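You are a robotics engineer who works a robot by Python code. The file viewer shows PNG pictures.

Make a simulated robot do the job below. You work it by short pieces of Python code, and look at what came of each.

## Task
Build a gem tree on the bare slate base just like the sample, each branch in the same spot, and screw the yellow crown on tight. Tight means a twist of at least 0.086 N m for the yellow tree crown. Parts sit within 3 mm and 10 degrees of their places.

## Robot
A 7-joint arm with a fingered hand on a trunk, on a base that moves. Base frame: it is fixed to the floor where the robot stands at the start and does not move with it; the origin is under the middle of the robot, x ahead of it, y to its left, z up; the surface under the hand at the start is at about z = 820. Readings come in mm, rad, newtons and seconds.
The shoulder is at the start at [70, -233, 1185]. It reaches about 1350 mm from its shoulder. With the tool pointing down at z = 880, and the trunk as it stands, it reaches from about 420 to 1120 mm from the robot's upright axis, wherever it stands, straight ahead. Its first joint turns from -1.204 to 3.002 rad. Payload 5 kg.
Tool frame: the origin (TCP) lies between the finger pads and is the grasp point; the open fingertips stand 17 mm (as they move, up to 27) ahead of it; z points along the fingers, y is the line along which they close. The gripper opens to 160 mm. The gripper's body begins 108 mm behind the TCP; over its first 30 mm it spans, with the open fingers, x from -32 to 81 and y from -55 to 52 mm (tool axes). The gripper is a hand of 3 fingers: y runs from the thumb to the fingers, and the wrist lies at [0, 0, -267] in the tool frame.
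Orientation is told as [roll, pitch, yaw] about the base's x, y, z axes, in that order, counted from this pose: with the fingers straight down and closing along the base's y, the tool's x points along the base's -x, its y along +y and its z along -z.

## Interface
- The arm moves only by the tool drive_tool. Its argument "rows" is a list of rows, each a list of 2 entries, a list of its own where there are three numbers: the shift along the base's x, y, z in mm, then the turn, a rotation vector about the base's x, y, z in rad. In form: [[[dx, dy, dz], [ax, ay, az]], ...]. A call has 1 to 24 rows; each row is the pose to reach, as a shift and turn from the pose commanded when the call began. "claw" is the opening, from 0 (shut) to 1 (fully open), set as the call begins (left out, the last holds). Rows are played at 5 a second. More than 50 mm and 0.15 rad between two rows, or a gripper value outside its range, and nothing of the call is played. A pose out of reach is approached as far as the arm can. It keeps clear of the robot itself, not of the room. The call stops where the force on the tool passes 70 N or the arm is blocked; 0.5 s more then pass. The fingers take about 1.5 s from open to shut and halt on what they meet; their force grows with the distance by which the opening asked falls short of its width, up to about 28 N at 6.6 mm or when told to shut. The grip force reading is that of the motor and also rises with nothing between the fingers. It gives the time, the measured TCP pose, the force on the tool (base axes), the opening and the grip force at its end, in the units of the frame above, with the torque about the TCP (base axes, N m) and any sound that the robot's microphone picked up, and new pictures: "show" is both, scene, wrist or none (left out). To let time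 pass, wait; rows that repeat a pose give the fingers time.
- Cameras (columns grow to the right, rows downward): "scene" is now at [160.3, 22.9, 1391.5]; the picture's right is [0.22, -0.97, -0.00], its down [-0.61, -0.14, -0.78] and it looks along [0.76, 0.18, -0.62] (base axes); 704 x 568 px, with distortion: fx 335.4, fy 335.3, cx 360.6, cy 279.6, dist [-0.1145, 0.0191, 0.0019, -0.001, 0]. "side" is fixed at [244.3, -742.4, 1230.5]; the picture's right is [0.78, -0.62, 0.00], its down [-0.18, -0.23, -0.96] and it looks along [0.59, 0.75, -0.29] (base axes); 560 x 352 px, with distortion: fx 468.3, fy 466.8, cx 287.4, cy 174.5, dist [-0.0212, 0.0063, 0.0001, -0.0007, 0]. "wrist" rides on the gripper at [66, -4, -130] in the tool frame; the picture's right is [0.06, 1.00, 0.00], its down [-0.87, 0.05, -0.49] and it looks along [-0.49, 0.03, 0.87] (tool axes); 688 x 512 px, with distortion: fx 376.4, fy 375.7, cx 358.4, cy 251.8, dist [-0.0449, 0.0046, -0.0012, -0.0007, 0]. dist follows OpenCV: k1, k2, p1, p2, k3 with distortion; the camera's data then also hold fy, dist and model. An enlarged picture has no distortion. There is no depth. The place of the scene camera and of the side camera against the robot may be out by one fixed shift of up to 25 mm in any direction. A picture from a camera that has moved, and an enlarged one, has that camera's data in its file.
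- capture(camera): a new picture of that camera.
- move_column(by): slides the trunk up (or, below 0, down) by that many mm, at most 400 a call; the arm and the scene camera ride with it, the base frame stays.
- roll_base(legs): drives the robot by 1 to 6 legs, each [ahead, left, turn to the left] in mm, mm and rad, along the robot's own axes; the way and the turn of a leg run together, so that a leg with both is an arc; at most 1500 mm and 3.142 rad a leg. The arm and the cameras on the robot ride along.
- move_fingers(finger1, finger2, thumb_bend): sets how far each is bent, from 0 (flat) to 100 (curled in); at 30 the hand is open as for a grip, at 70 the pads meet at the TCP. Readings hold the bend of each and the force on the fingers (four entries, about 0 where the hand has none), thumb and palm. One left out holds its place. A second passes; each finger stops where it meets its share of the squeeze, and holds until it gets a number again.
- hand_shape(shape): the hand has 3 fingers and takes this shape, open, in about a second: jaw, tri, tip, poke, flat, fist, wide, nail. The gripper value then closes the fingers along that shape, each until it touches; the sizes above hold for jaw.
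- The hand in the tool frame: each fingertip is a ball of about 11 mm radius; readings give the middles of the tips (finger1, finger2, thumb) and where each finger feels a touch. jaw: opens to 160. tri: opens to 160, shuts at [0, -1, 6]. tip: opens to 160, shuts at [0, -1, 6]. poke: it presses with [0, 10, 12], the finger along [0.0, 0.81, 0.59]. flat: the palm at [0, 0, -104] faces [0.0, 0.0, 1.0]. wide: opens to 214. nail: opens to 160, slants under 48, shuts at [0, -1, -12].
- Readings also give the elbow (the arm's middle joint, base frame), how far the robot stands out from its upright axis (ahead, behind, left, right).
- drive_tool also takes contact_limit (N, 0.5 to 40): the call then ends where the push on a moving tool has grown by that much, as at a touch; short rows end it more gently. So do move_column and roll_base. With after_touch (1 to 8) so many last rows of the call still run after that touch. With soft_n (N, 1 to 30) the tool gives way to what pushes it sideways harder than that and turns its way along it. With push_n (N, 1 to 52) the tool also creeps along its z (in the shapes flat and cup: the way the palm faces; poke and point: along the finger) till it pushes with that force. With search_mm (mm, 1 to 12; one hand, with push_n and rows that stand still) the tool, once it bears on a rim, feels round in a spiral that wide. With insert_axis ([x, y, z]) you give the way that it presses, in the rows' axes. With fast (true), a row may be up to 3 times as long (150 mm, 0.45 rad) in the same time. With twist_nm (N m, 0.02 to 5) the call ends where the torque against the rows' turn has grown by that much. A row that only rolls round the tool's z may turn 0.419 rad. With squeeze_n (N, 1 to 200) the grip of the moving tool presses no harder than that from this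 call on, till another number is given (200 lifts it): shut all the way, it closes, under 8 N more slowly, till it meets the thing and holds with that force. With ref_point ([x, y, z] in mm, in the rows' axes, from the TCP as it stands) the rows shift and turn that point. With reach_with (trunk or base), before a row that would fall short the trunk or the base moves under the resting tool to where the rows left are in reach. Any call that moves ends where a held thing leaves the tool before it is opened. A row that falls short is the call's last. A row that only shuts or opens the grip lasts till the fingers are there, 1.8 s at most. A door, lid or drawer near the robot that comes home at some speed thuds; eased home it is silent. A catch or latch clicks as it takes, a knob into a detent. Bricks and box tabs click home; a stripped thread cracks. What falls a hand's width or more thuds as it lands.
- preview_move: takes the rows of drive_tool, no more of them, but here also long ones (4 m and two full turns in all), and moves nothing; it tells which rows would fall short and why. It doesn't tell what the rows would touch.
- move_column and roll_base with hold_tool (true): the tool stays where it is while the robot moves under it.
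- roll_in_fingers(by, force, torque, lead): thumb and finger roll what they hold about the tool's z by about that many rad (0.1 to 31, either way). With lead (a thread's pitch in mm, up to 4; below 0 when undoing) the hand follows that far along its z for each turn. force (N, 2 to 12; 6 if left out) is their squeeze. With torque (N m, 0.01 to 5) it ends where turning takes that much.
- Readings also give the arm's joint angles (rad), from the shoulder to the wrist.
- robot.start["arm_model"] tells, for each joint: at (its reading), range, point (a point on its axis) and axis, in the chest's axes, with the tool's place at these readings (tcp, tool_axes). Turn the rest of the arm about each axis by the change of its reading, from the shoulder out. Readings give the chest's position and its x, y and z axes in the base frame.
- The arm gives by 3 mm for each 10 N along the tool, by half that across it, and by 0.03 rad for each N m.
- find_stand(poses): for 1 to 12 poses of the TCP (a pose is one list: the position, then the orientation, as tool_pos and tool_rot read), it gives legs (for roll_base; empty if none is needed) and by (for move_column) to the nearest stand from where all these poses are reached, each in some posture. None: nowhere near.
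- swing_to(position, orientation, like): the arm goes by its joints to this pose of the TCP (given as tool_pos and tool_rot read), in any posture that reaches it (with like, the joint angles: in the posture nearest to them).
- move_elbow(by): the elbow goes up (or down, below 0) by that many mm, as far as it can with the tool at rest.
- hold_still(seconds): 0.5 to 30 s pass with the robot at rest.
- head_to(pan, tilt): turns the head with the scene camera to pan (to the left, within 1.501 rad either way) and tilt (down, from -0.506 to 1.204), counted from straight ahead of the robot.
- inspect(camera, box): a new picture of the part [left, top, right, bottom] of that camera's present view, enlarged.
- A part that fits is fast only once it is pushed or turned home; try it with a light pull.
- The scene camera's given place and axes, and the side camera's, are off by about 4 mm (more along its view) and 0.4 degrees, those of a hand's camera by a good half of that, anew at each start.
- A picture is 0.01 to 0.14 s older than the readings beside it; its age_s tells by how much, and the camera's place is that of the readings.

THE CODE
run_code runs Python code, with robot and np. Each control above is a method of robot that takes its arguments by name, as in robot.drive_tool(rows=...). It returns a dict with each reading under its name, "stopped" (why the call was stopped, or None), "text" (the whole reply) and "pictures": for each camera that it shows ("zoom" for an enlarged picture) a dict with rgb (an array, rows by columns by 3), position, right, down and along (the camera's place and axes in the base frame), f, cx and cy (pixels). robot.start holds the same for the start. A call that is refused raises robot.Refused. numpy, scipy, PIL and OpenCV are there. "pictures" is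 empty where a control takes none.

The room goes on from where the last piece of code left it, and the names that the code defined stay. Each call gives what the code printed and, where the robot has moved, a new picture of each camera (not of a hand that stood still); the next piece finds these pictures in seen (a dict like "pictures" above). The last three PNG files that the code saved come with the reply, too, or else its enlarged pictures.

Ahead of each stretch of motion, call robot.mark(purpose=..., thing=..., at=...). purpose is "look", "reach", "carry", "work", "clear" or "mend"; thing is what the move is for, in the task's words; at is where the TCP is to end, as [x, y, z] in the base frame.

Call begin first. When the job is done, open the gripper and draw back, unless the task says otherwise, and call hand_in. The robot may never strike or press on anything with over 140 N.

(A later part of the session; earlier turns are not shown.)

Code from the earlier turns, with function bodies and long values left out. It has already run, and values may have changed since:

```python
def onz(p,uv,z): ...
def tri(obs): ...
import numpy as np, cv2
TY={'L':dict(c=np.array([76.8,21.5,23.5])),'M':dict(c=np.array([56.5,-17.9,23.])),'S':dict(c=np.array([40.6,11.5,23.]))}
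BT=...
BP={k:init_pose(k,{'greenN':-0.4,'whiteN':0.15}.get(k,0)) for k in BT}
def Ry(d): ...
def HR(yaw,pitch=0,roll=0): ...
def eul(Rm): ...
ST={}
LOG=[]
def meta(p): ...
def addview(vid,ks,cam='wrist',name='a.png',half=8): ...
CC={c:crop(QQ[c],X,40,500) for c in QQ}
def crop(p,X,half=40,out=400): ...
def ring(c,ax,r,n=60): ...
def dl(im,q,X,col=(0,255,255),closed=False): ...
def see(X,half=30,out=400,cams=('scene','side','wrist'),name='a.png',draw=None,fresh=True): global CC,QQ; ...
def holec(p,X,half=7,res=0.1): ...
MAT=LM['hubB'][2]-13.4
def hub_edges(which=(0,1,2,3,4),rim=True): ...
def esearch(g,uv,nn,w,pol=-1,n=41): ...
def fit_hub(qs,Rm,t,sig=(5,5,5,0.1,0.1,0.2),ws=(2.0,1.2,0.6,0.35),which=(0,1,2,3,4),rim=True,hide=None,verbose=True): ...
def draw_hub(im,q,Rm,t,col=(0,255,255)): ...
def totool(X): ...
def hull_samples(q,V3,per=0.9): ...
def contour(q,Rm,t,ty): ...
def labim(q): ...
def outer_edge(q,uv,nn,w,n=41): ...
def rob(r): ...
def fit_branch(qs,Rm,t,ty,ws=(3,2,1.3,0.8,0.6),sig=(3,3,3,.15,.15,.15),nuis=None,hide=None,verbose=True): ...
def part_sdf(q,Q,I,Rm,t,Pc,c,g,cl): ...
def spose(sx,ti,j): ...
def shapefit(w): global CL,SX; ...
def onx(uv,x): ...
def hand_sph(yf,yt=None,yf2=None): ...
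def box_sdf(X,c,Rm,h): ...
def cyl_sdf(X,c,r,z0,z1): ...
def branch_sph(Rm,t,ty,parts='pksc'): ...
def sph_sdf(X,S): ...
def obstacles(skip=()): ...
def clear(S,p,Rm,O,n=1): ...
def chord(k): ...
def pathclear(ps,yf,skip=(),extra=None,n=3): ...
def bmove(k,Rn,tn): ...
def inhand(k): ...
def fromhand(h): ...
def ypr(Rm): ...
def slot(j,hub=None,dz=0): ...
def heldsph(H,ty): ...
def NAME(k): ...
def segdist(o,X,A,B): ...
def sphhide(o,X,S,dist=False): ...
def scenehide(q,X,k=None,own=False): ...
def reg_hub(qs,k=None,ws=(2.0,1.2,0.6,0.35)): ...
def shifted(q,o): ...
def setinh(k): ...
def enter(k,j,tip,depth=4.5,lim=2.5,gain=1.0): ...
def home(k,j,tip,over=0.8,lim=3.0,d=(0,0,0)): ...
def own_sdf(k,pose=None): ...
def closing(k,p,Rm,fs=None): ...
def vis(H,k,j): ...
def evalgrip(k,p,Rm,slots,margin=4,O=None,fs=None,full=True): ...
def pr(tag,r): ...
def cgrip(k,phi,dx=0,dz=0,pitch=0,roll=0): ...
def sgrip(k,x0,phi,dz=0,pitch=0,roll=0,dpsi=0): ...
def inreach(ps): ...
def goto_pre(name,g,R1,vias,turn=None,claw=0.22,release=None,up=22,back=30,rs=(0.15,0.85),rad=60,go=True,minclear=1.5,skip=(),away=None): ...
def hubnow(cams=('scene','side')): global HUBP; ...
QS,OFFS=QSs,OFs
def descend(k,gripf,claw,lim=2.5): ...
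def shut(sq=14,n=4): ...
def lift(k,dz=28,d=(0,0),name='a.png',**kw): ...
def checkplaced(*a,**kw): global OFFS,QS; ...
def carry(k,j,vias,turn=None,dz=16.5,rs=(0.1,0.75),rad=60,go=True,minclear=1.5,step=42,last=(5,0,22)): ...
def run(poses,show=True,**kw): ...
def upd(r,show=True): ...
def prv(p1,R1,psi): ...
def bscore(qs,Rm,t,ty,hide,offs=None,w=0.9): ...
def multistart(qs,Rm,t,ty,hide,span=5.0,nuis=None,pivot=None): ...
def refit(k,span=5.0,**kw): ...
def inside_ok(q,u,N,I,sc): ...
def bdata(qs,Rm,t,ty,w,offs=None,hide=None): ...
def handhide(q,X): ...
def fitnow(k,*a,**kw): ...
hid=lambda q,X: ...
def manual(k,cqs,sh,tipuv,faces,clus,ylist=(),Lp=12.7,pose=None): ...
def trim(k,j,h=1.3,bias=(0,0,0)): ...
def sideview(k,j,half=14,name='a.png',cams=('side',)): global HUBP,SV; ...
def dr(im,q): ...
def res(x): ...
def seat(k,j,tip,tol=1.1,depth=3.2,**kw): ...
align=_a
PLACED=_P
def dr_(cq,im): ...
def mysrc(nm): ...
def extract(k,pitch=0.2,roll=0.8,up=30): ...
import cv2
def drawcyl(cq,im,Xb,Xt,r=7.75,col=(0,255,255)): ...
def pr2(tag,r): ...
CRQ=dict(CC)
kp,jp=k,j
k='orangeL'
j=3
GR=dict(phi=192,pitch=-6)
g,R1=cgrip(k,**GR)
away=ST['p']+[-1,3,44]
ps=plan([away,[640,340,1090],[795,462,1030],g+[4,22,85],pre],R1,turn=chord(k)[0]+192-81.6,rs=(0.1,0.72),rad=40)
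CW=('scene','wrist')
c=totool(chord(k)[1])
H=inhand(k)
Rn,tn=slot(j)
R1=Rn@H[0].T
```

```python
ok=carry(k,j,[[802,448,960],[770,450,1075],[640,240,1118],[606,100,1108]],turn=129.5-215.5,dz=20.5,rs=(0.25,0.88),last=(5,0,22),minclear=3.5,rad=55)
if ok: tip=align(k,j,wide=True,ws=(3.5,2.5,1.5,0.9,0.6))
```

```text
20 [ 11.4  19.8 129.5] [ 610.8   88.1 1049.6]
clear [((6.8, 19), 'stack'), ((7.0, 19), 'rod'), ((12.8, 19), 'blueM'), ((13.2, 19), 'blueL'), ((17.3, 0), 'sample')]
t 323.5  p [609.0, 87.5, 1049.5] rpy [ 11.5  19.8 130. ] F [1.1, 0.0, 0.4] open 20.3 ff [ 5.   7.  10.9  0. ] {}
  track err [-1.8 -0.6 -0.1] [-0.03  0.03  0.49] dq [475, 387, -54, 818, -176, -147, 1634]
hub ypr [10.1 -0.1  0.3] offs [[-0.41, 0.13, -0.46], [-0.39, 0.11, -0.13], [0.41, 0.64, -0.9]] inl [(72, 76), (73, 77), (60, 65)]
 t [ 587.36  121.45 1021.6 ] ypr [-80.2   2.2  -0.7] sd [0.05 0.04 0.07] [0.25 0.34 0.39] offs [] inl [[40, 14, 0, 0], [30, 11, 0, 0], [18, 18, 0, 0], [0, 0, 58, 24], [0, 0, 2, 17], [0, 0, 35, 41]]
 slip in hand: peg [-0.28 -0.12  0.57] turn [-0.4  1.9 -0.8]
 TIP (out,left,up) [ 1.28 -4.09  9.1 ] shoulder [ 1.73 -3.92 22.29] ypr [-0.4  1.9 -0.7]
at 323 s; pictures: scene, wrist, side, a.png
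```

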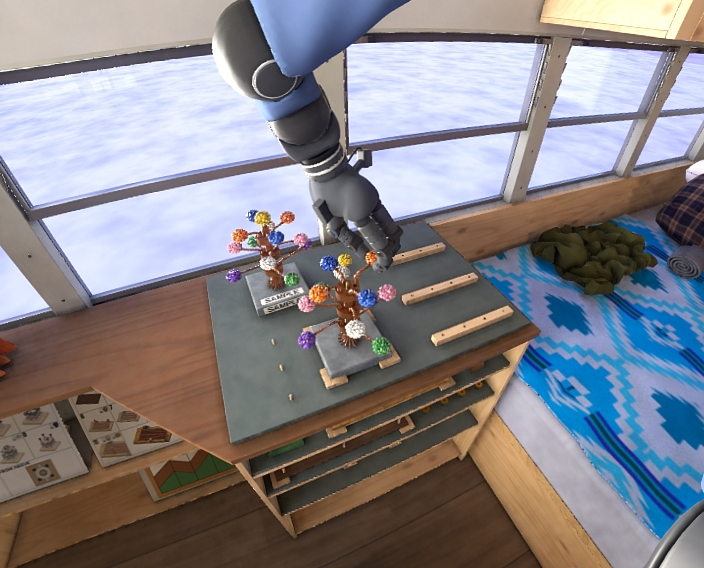

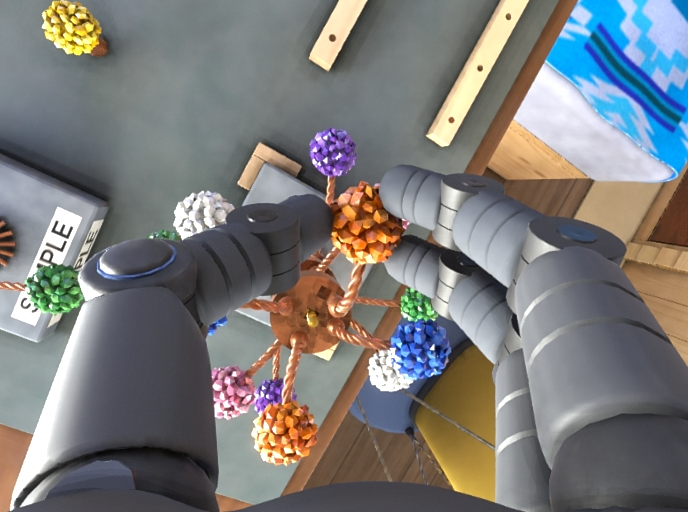

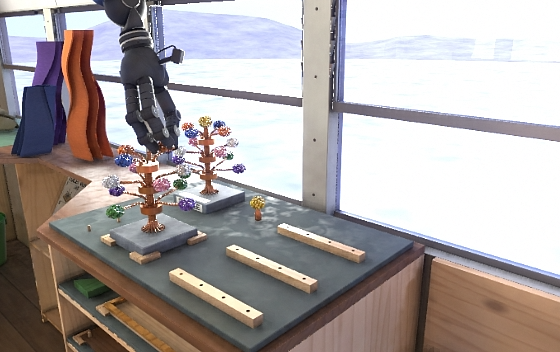

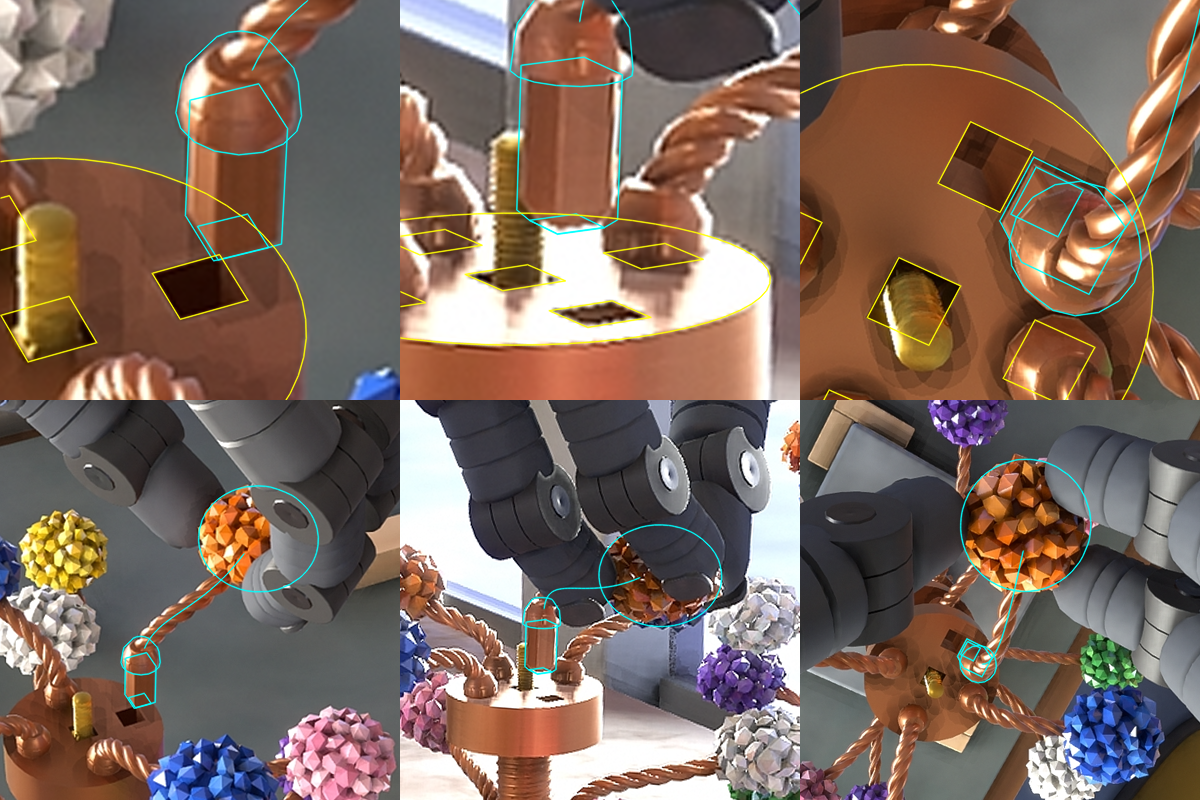

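```python
trim(k,j,h=2.0);tip=align(k,j)
print(clear(hand_sph(21)[0],ST['p']-[0,0,tip[2]+14],ST['R'],obstacles((k,)),3))
```

```text
move [ 3.23  3.44 -5.66] [-1.8 -1.   0.3]
t 324.6  p [613.2, 90.9, 1042.4] rpy [ 11.7  21.6 130. ] F [-0.2, 0.7, -0.4] open 20.3 ff [ 5.1  7.  10.9  0. ] {}
  track err [ 1.  -0.  -1.4] [ 0.22  0.03 -0.42] dq [-11, -26, -1, -1, -9, -23, 21]
hub ypr [9.9 0.  0.3] offs [[-0.34, 0.2, -0.4], [-0.39, 0.11, -0.13], [2.3, -0.04, -1.12]] inl [(64, 65), (63, 67), (52, 54)]
 t [ 592.    124.22 1013.79] ypr [-80.4  -0.2  -0.3] sd [0.05 0.04 0.09] [0.26 0.33 0.39] offs [] inl [[28, 21, 0, 0], [20, 14, 0, 0], [11, 21, 0, 0], [0, 0, 58, 24], [0, 0, 3, 23], [0, 0, 40, 39]]
 slip in hand: peg [-0.21  0.08 -0.37] turn [-0.6 -0.7 -0.1]
 TIP (out,left,up) [-0.02  1.09  1.27] shoulder [-0.14  1.17 14.47] ypr [-0.3 -0.5 -0.3]
[(11.3, 'blueM'), (24.4, 'blueL'), (25.0, 'pinkR')]
at 325 s; pictures: scene, wrist, side, a.png
```

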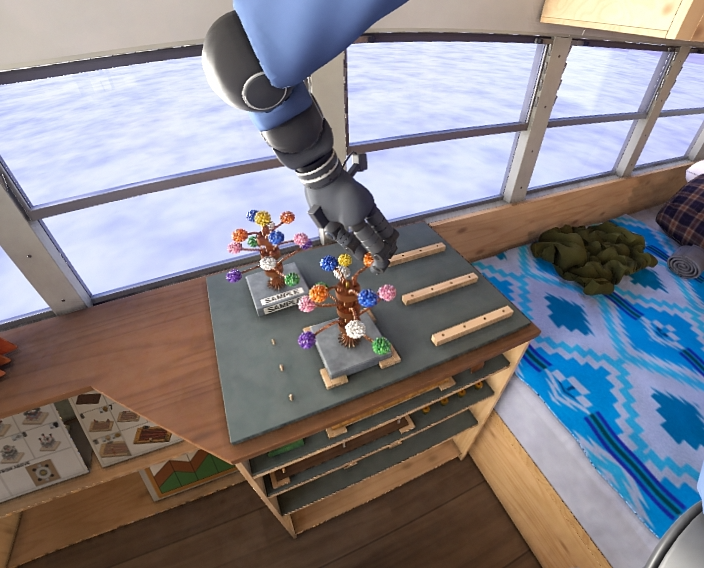

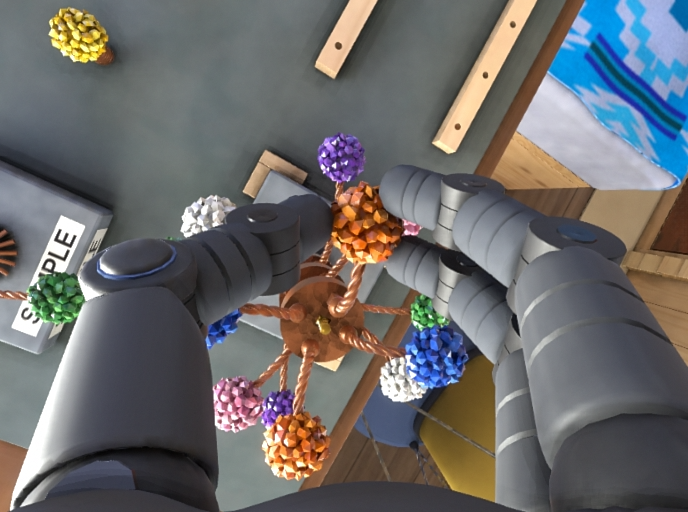

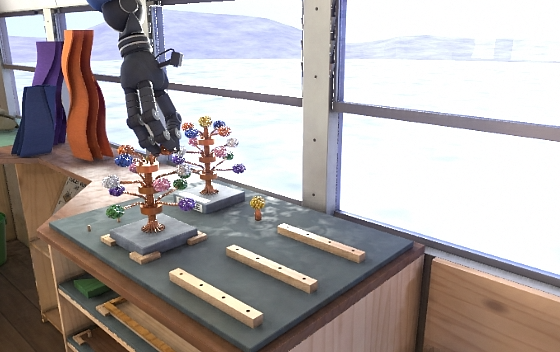

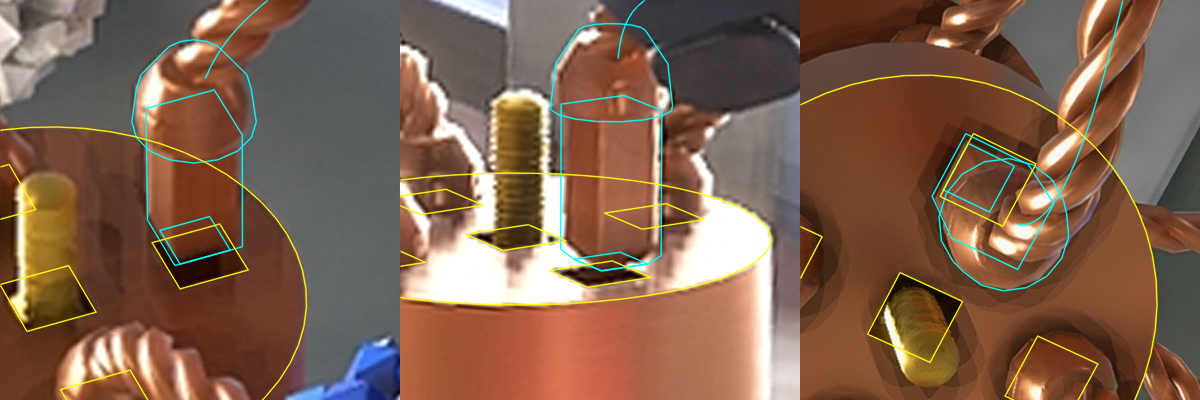

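```python
tip=seat(k,j,np.array([-0.2,1.05,1.27]),tol=1.3,depth=3.8)
```

```text
t 326.2 stopped in row 5: the force on the tool changed by as much a p [612.0, 92.1, 1039.9] rpy [ 11.7  21.6 130. ] F [-0.1, -1.2, 0.4] open 20.2 ff [ 5.3  7.1 10.7  0. ] {}
  track err [-0.2  1.6  2.6] [0. 0. 0.] dq [-5, -2, 1, 1, 2, -3, 3]
hub ypr [10.1  0.   0.2] offs [[-0.35, 0.39, -0.45], [-0.39, 0.11, -0.14], [0.41, 0.59, -0.86]] inl [(50, 53), (53, 60), (59, 61)]
 t [ 591.05  124.41 1011.94] ypr [-80.    0.6  -0.8] sd [0.05 0.05 0.11] [0.3  0.37 0.41] offs [] inl [[11, 22, 0, 0], [16, 14, 0, 0], [9, 22, 0, 0], [0, 0, 58, 23], [0, 0, 1, 26], [0, 0, 38, 43]]
 slip in hand: peg [-0.16 -0.4   0.71] turn [-0.5  0.8  0.4]
 TIP (out,left,up) [-0.55  0.03 -0.61] shoulder [-0.45  0.2  12.59] ypr [-0.1  0.4 -0.7]
NOT IN
at 326 s; pictures: scene, wrist, side, b.png
```

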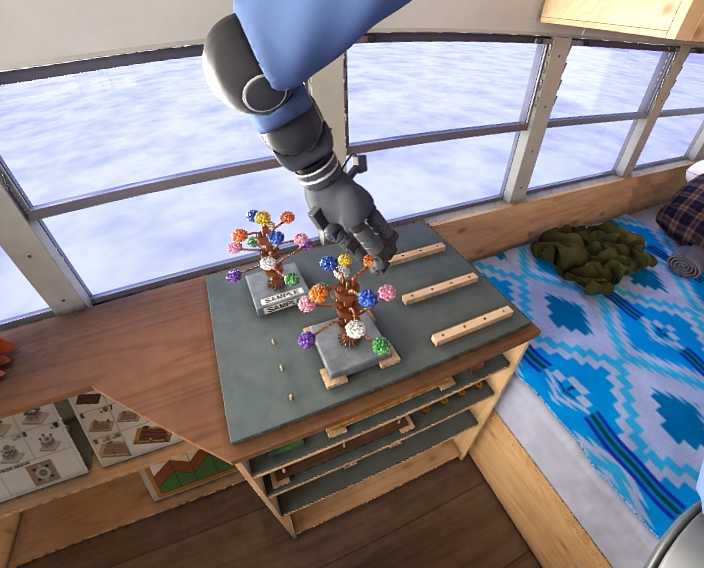

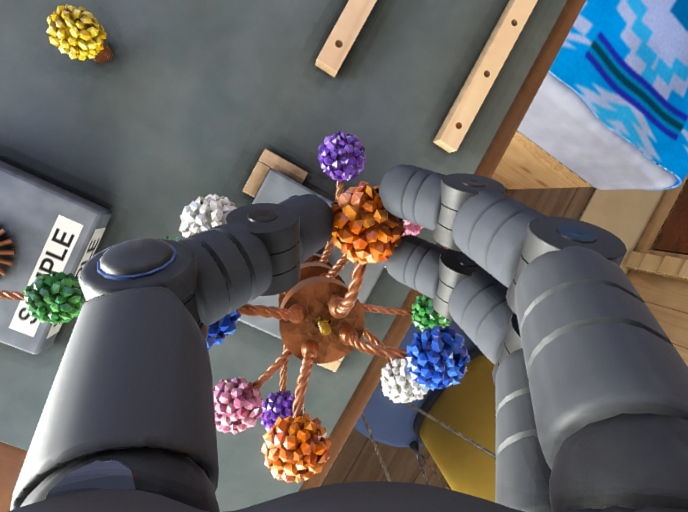

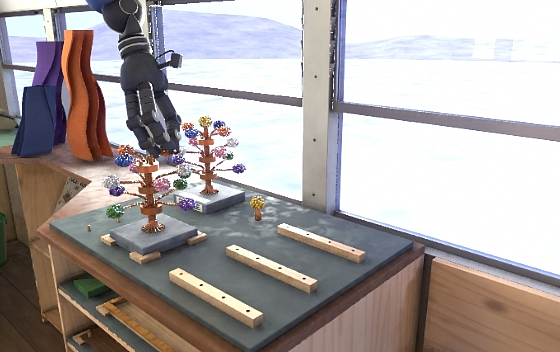

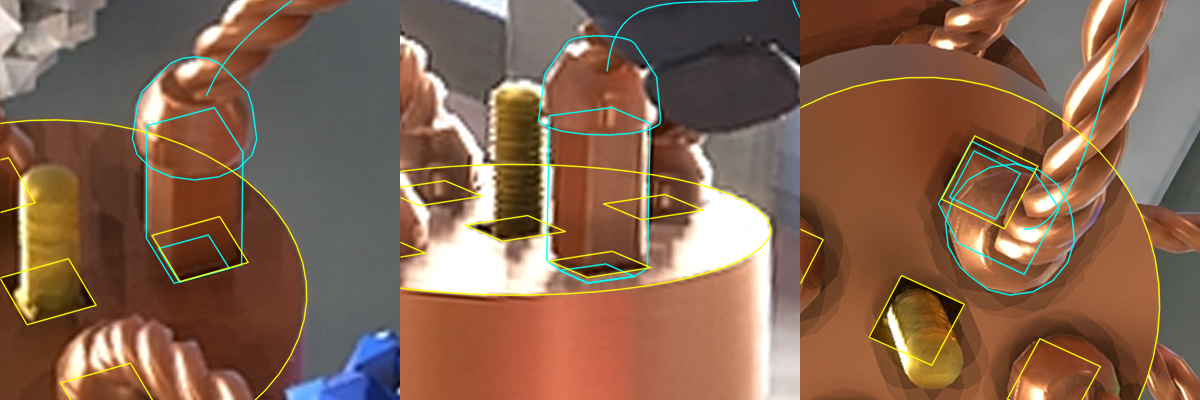

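```python
Rs,ts=slot(j);H=inhand(k);p0=ST['p'].copy();R0=ST['R'].copy()
robot.mark(purpose='work',thing=NAME(k),at=bmove(k,*slot(j))[0].round(1).tolist())
r=run([(p0+Rs@np.array(d),R0) for d in ([0.6,0,0.1],[1.1,0,0],[1.15,0,-1.0],[1.05,0,-2.3],[1.0,0,-3.8])],contact_limit=2.5);BP[k]=fromhand(H)
tip=align(k,j)
```

```text
t 327.6  p [614.1, 90.1, 1036.9] rpy [ 11.6  21.6 130. ] F [-0.2, 0.0, -0.4] open 20.2 ff [ 5.1  7.2 11.   0. ] {}
  track err [ 1.9 -1.   0.8] [ 0.03 -0.04  0.02] dq [-5, 2, -1, 4, 0, -7, 6]
hub ypr [10.1  0.1  0.2] offs [[-0.31, 0.04, -0.33], [-0.21, 0.03, -0.17], [1.68, 1.65, -1.33]] inl [(53, 58), (53, 59), (53, 54)]
 t [ 590.79  123.81 1008.14] ypr [-80.4   0.1  -0.3] sd [0.06 0.05 0.13] [0.39 0.48 0.47] offs [] inl [[7, 22, 0, 0], [13, 10, 0, 0], [4, 20, 0, 0], [0, 0, 59, 24], [0, 0, 1, 21], [0, 0, 39, 38]]
 slip in hand: peg [ 0.08  0.41 -0.36] turn [ 0.4 -0.5 -0.3]
 TIP (out,left,up) [ 0.12 -0.21 -4.4 ] shoulder [ 0.1  -0.15  8.8 ] ypr [-0.5 -0.1 -0.2]
at 328 s; pictures: scene, wrist, side, a.png
```

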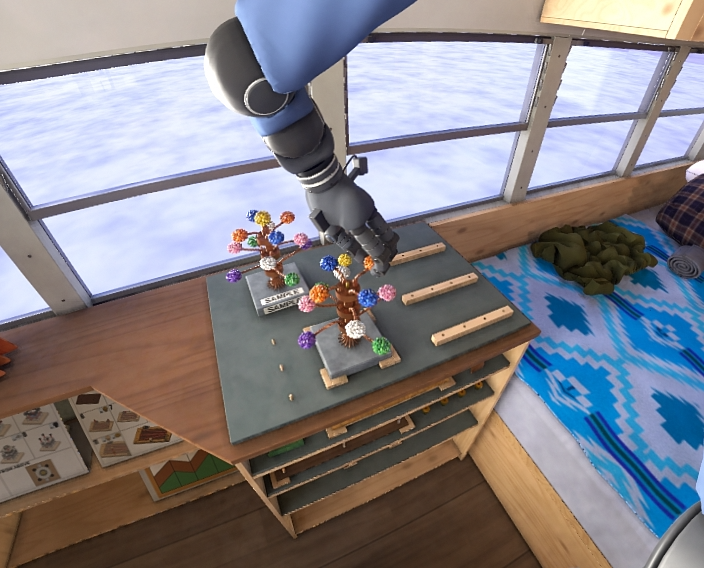

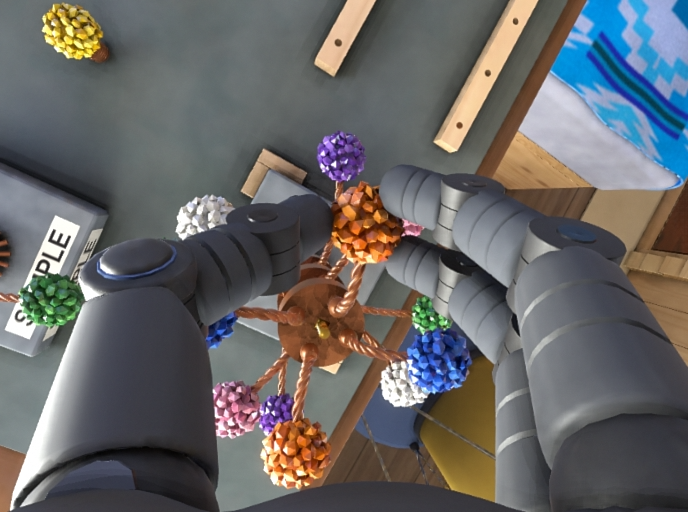

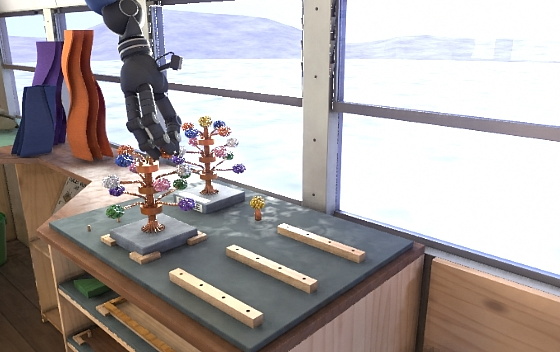

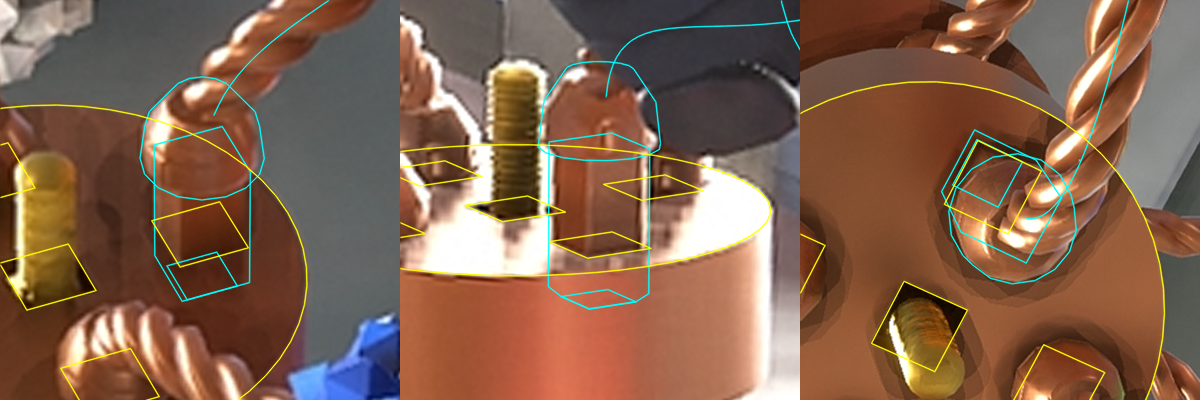

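```python
r=home(k,j,tip,over=0.9);tip=align(k,j)
```

```text
t 329.0  p [612.2, 91.4, 1026.2] rpy [ 11.6  21.6 130. ] F [-0.2, 0.9, 0.0] open 20.2 ff [ 4.9  7.5 11.3  0. ] {}
  track err [-1.9  1.3 -1. ] [0. 0. 0.] dq [-14, 0, -2, 5, 4, -16, 10]
hub ypr [10.1  0.3  0.5] offs [[-0.29, -0.27, -0.25], [-0.42, 0.09, -0.26], [0.86, -0.8, -0.82]] inl [(51, 52), (30, 37), (56, 56)]
 t [590.69 123.78 999.11] ypr [-80.8   0.8  -0.3] sd [0.14 0.09 0.17] [0.69 1.14 0.68] offs [] inl [[0, 17, 0, 0], [0, 4, 0, 0], [0, 16, 0, 0], [0, 0, 58, 22], [0, 0, 0, 21], [0, 0, 37, 39]]
 slip in hand: peg [-0.43  0.03  0.4 ] turn [ 0.1  0.7 -0.4]
 TIP (out,left,up) [  0.06  -0.25 -13.37] shoulder [ 0.14 -0.25 -0.17] ypr [-0.9  0.3 -0. ]
at 329 s; pictures: scene, wrist, side, a.png
```

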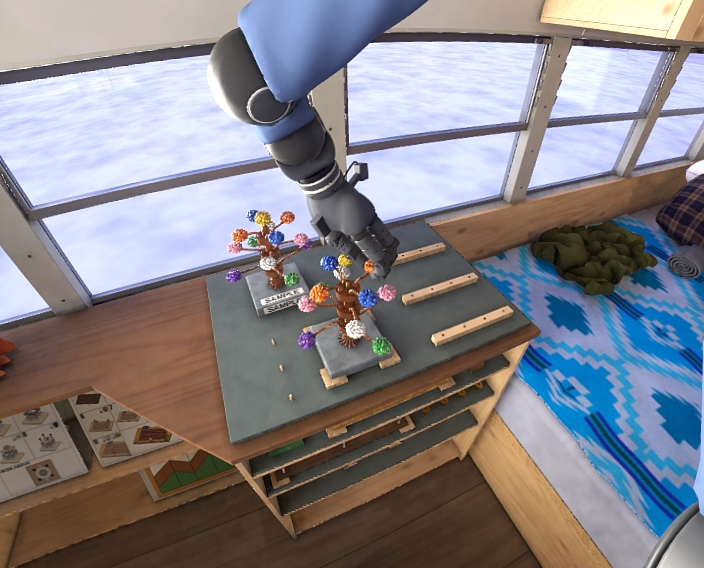

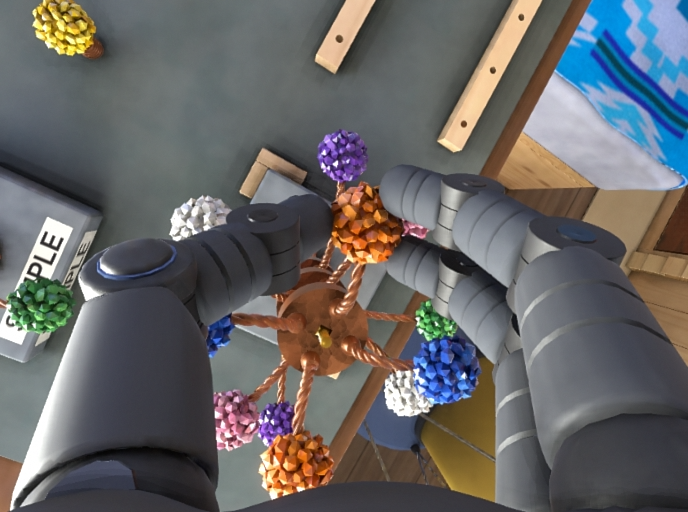

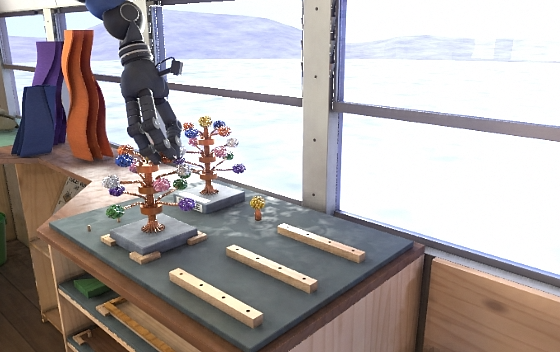

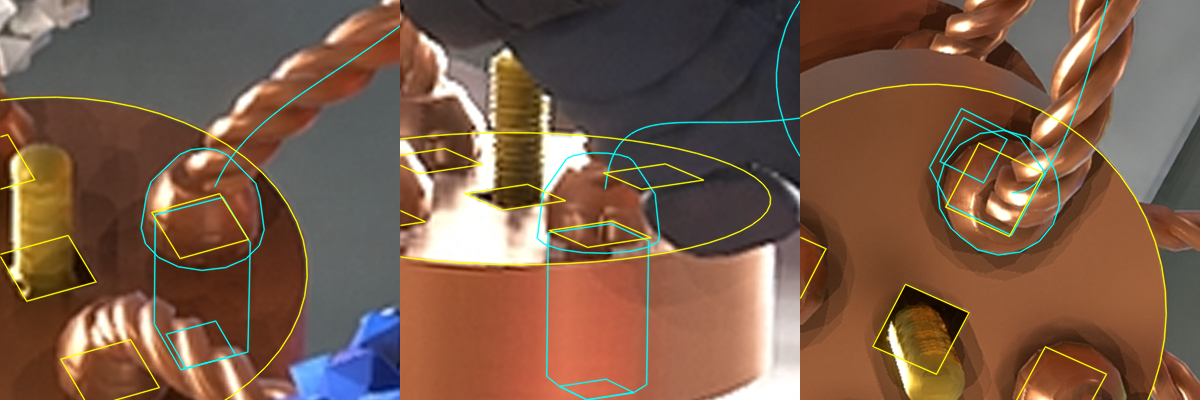

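```python
kp,jp=k,j
BP[kp]=(slot(jp)[0]@Ry(3),slot(jp)[1]);PLACED.append(kp)
O=obstacles(('rod','crown'));Ot={a:O[a] for a in('blueL','blueM','orangeL','orangeR','stack')}
AX=np.array([588.45,137.75])
for zt in (1058,1050,1046.3,1044,1042):
    print(zt,[(y,min(clear(hand_sph(y)[0],np.r_[AX,zt],HR(a),Ot,1)[0][0] for a in range(0,90,6))) for y in (20,23,26,30,34)])
T=np.array([l['torque'] for l in LOG[-60:] if 'torque' in l]);print(T.mean(0),T.std(0));print(T[-8:])
Fz=np.array([l['ft_force'] for l in LOG[-60:]]);print(Fz.std(0))
# crown from the three earlier views
Xc,e=tri([(CRQ['scene'],(245,170)),(CRQ['side'],(253,159)),(CRQ['wrist'],(266,322))]);print('ball',Xc,e)
print('foot',onz(CRQ['side'],(251.5,441),MAT))
O=obstacles(('crown',))
for psi in range(-30,250,20):
    R=HR(psi);p=Xc-R@[0,0,5.5];print(psi,min(clear(hand_sph(30)[0],p+[0,0,dz],R,O,1)[0] for dz in range(0,160,20)))
```

```text
1058 [(20, 17.7), (23, 16.3), (26, 14.9), (30, 12.9), (34, 11.3)]
1050 [(20, 11.3), (23, 9.6), (26, 8.2), (30, 6.4), (34, 4.4)]
1046.3 [(20, 8.7), (23, 6.8), (26, 5.1), (30, 3.1), (34, 1.6)]
1044 [(20, 7.2), (23, 5.1), (26, 3.4), (30, 1.2), (34, -0.5)]
1042 [(20, 6.0), (23, 3.8), (26, 1.9), (30, -0.5), (34, -2.4)]
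[ 0.004 -0.003 -0.001] [0.023 0.025 0.021]
[[ 0.01 -0.04  0.  ]
 [-0.02 -0.05 -0.01]
 [ 0.    0.02  0.  ]
 [ 0.03 -0.05 -0.02]
 [ 0.04 -0.03 -0.02]
 [ 0.01 -0.02  0.04]
 [ 0.   -0.01  0.01]
 [ 0.    0.02 -0.03]]
[0.633 0.473 0.704]
ball [824.493  97.    873.   ] [0.026 0.301 0.322]
foot [823.677  96.519 831.84 ]
-30 (4.1, 'sample')
-10 (2.1, 'sample')
10 (0.1, 'sample')
30 (11.9, 'sample')
50 (23.7, 'sample')
70 (41.7, 'sample')
90 (59.4, 'sample')
110 (53.6, 'sample')
130 (32.2, 'sample')
150 (10.8, 'sample')
170 (-2.8, 'sample')
190 (2.4, 'sample')
210 (15.9, 'sample')
230 (31.6, 'sample')
at 329 s; pictures: none, as the robot has not moved
```

```python
Xc=np.array([824.0,96.8,873.2]);R1=HR(118);g=Xc-R1@[0,0,5.5]
away=ST['p']-ST['R'][:,2]*36+[0,-2,12]
ok=goto_pre('yellow crown',g,R1,[[720,75,1075],[820,92,1010]],claw=0.25,release=NAME(kp),away=away,up=32,skip=('crown',),rs=(0.14,0.7),rad=35,minclear=3)
if ok:
    see(Xc-[0,0,12],half=36,out=500);checkplaced(kp,jp)
```

```text
11 [  0.   0. 118.] [824.   96.8 878.7]
clear [((6.7, 0), 'orangeL'), ((10.2, 0), 'blueM'), ((24.7, 0), 'blueL'), ((30.6, 0), 'whiteN'), ((34.4, 0), 'stack')]
t 332.8  p [824.0, 95.5, 910.3] rpy [  0.1   0.2 118. ] F [0.8, -0.6, 0.5] open 40.6 ff [0.1 0.  0.  0.1] {}
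  track err [ 0.  -1.3 -0.4] [-0.21  0.02  0.03] dq [-405, 211, 94, -504, 75, -77, -260]
hub ypr [10.1  0.2  0.3] offs [[-0.28, -0.18, -0.26], [-0.15, -0.01, -0.24]] inl [(50, 50), (41, 48)]
hub ypr [10.1  0.2  0.4] offs [[-0.29, -0.19, -0.26], [-0.17, 0.01, -0.21]] inl [(49, 49), (43, 48)]
 t [590.87 123.35 998.98] ypr [-80.6   2.3  -0.5] sd [0.13 0.17 0.15] [0.61 1.03 0.64] offs [[0.03, -0.01, 0.03]] inl [[0, 23, 58, 60], [0, 11, 40, 43]]
 seated orangeL shoulder [ 0.6  -0.14 -0.33] ypr [-0.7  2.  -0.4] cluster off [ 1.5 -0.5 -1.8]
at 333 s; pictures: scene, wrist, side, a.png, b.png
```

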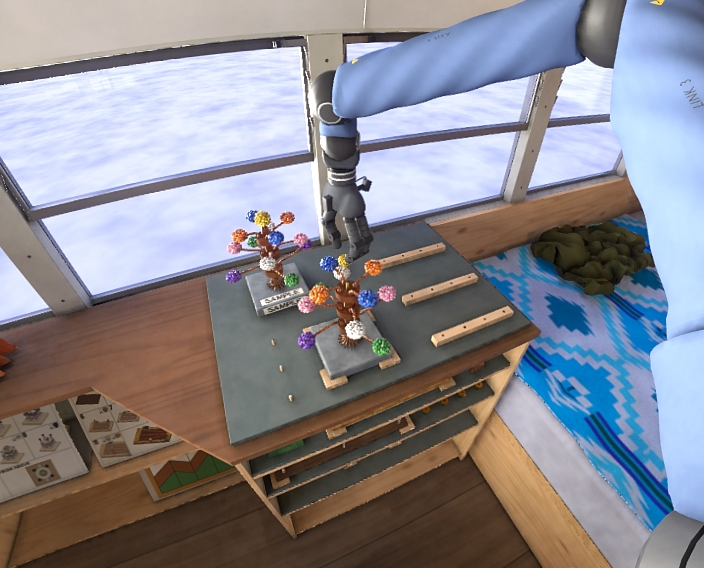

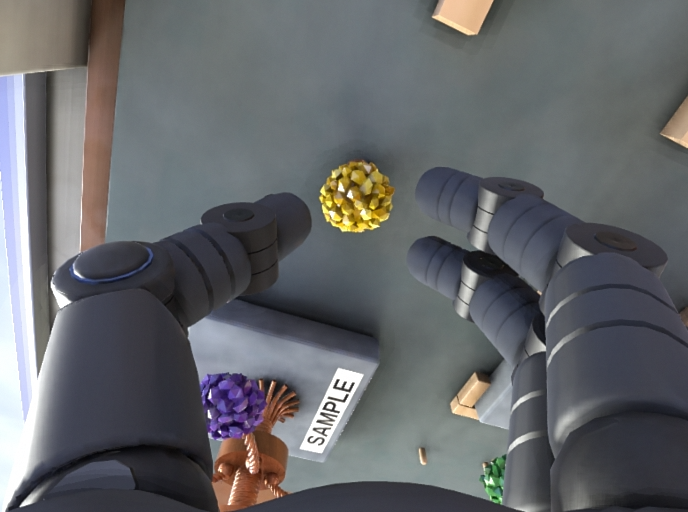

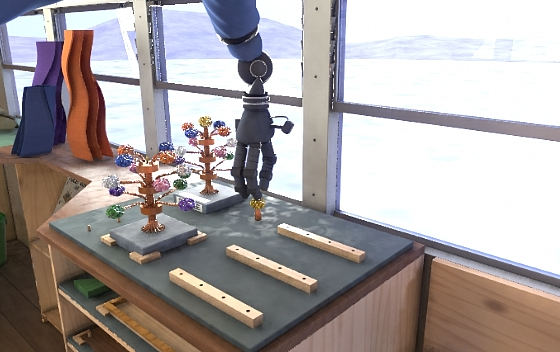

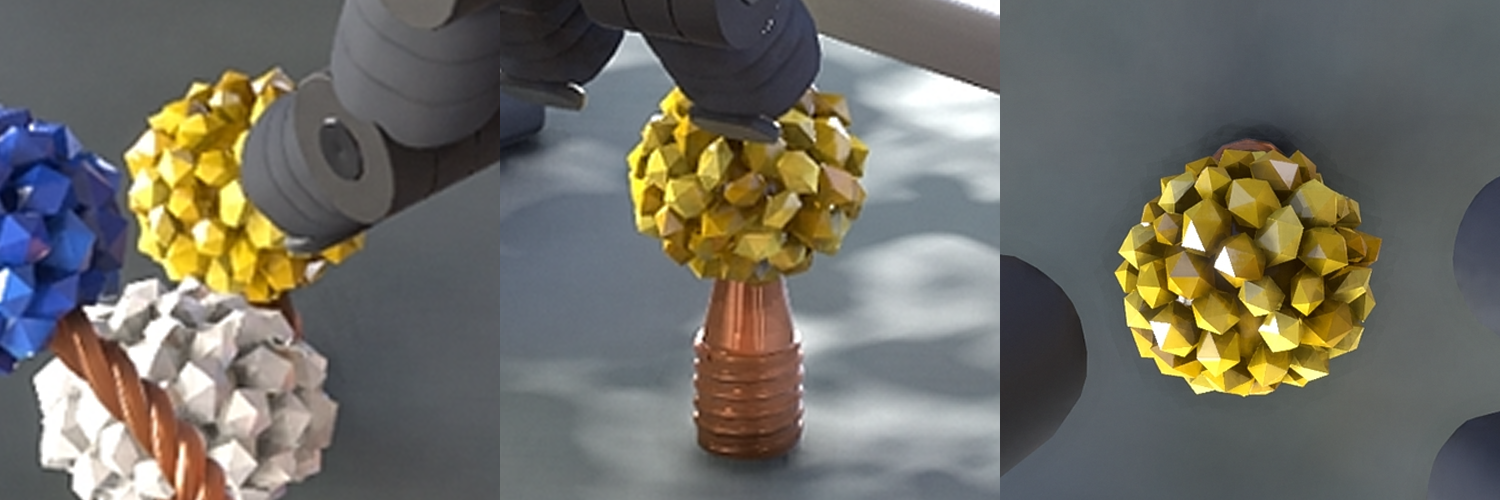

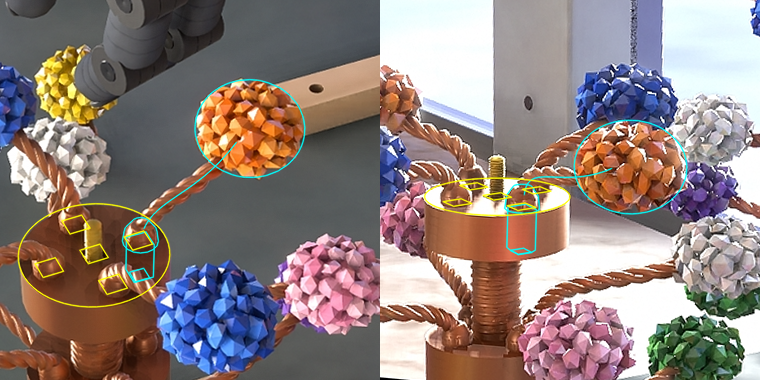

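```python
MOUNT=np.array([66.2,-5.7,-131.7])
def ballc(cq,guess,r=15.5,col='y'):
    """centre of the yellow ball from its outline against the background"""
    im=cq['rgb'];hsv=cv2.cvtColor(im,cv2.COLOR_RGB2HSV);m=((hsv[...,0]>17)&(hsv[...,0]<38)&(hsv[...,1]>110)&(hsv[...,2]>50)).astype(np.uint8)
    m=cv2.morphologyEx(m,cv2.MORPH_CLOSE,np.ones((15,15),np.uint8));cs,_=cv2.findContours(m,cv2.RETR_EXTERNAL,cv2.CHAIN_APPROX_NONE);c=max(cs,key=cv2.contourArea)
    mm=np.zeros_like(m);cv2.drawContours(mm,[c],-1,1,-1);M=cv2.moments(mm);return np.array([M['m10']/M['m00'],M['m01']/M['m00']]),np.sqrt(M['m00']/np.pi)
uv,rr=ballc(CC['wrist'],Xc);Xw=onz(CC['wrist'],uv,873.2);ct=ST['R'].T@(Xw-CC['wrist']['position'])+MOUNT
print(uv,rr,rr/CC['wrist']['f']*np.linalg.norm(Xw-CC['wrist']['position']),Xw,ct,totool(Xw))
R1=HR(118);d=ST['R']@ct-R1@[0.2,0.4,5.3];print(d)
robot.mark(purpose='reach',thing='yellow crown',at=(ST['p']+d).round(1).tolist())
ps=[(ST['p']+d*[0.7,0.7,0.2],R1)]+[(ST['p']+d*[1,1,f],R1) for f in(0.45,0.68,0.86,1.0)]
r=run(ps,claw=0.23,contact_limit=2.5)
see(Xc-[0,0,8],half=36,out=500)
uv,rr=ballc(CC['wrist'],Xc);Xw=onz(CC['wrist'],uv,873.2);ct=ST['R'].T@(Xw-CC['wrist']['position'])+MOUNT;print(uv,Xw,ct)
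```

```text
[246.782 273.267] 125.46338307076219 16.98372001999861 [824.825  96.139 873.2  ] [ 0.005 -2.745 37.282] [-0.287 -1.103 37.097]
[  2.671   1.517 -31.987]
t 334.4  p [826.3, 97.7, 879.3] rpy [  0.2   0.1 118. ] F [0.1, 0.5, 0.4] open 37.4 ff [0.  0.1 0.  0. ] {}
  track err [-0.4  0.7  1. ] [-0.21  0.15  0.03] dq [-42, -5, -5, -7, 21, -33, 4]
[246.129 280.767] [823.937  98.115 873.2  ] [-0.149  0.792  6.664]
at 334 s; pictures: scene, wrist, side, a.png
```

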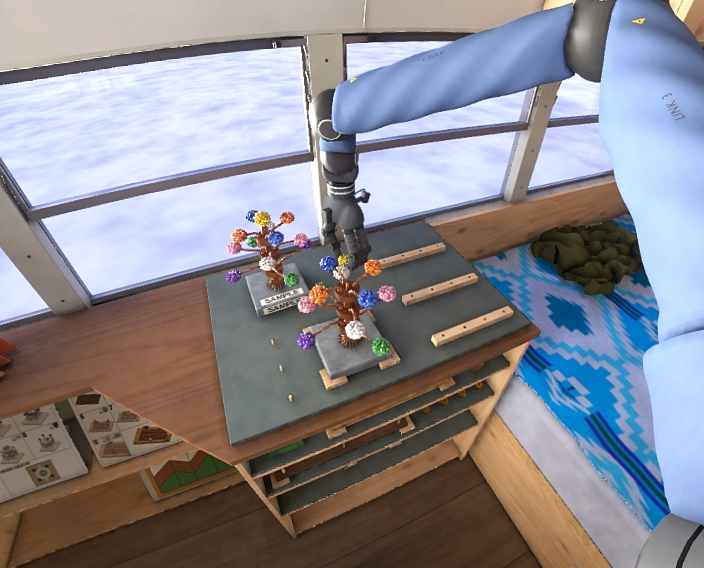

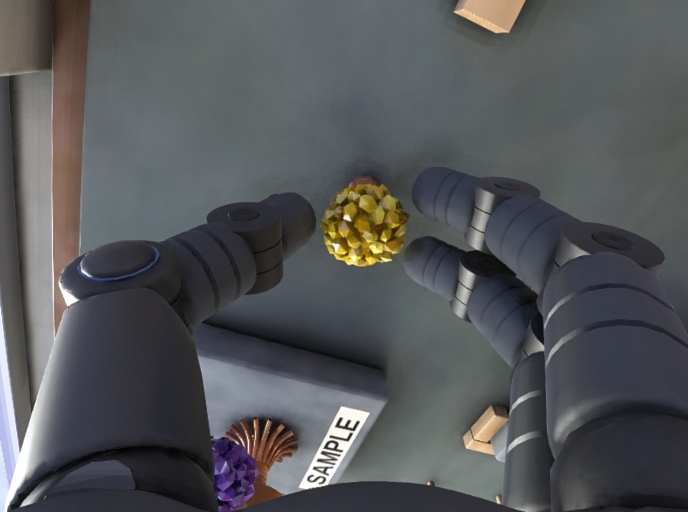

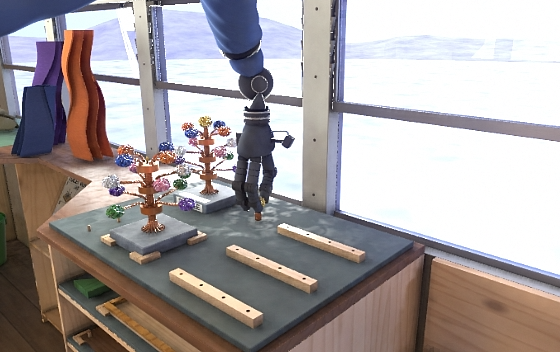

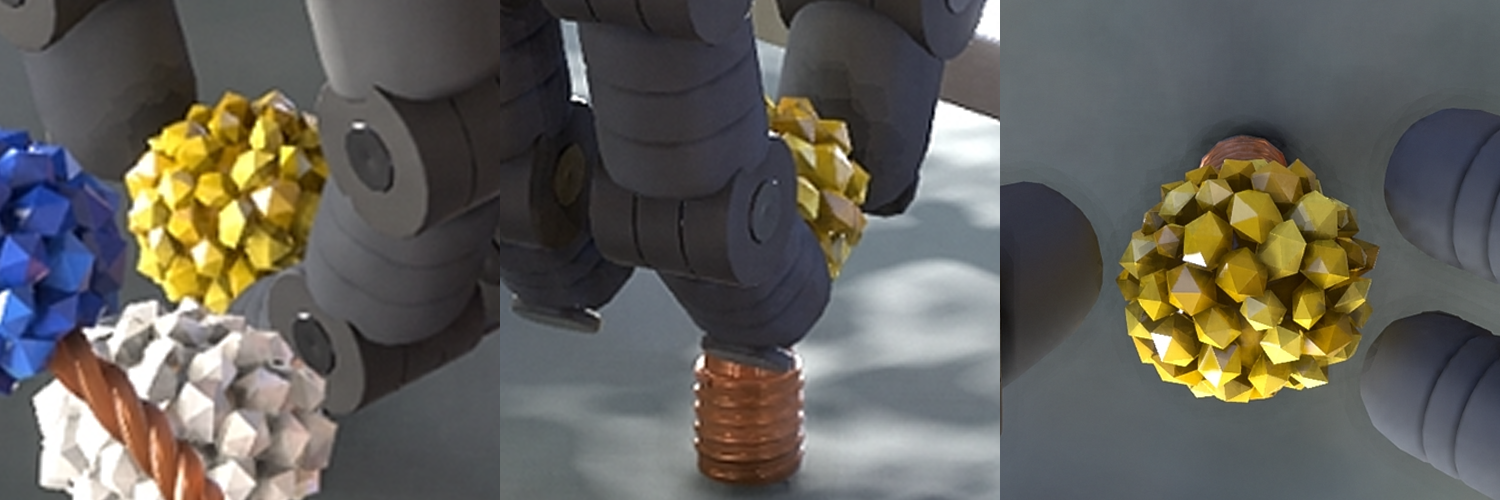

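```python
CR0=dict(CC)
shut(14);print(ST['fingertips'])
see(Xc-[0,0,8],half=36,out=500)
```

```text
t 335.8  p [826.5, 97.5, 879.0] rpy [  0.1   0.1 118. ] F [0.4, 0.1, 0.7] open 25.7 ff [ 6.   5.1 11.3  0. ] {}
  track err [ 0.2 -0.2 -0.3] [ 0.05 -0.1   0.  ] dq [-2, 2, 0, -2, 0, -1, 0]
[[14.8, 22.8, 6.5], [-15.2, 24.3, 6.9], [0.2, -23.2, 3.9]]
at 336 s; pictures: scene, wrist, side, a.png
```

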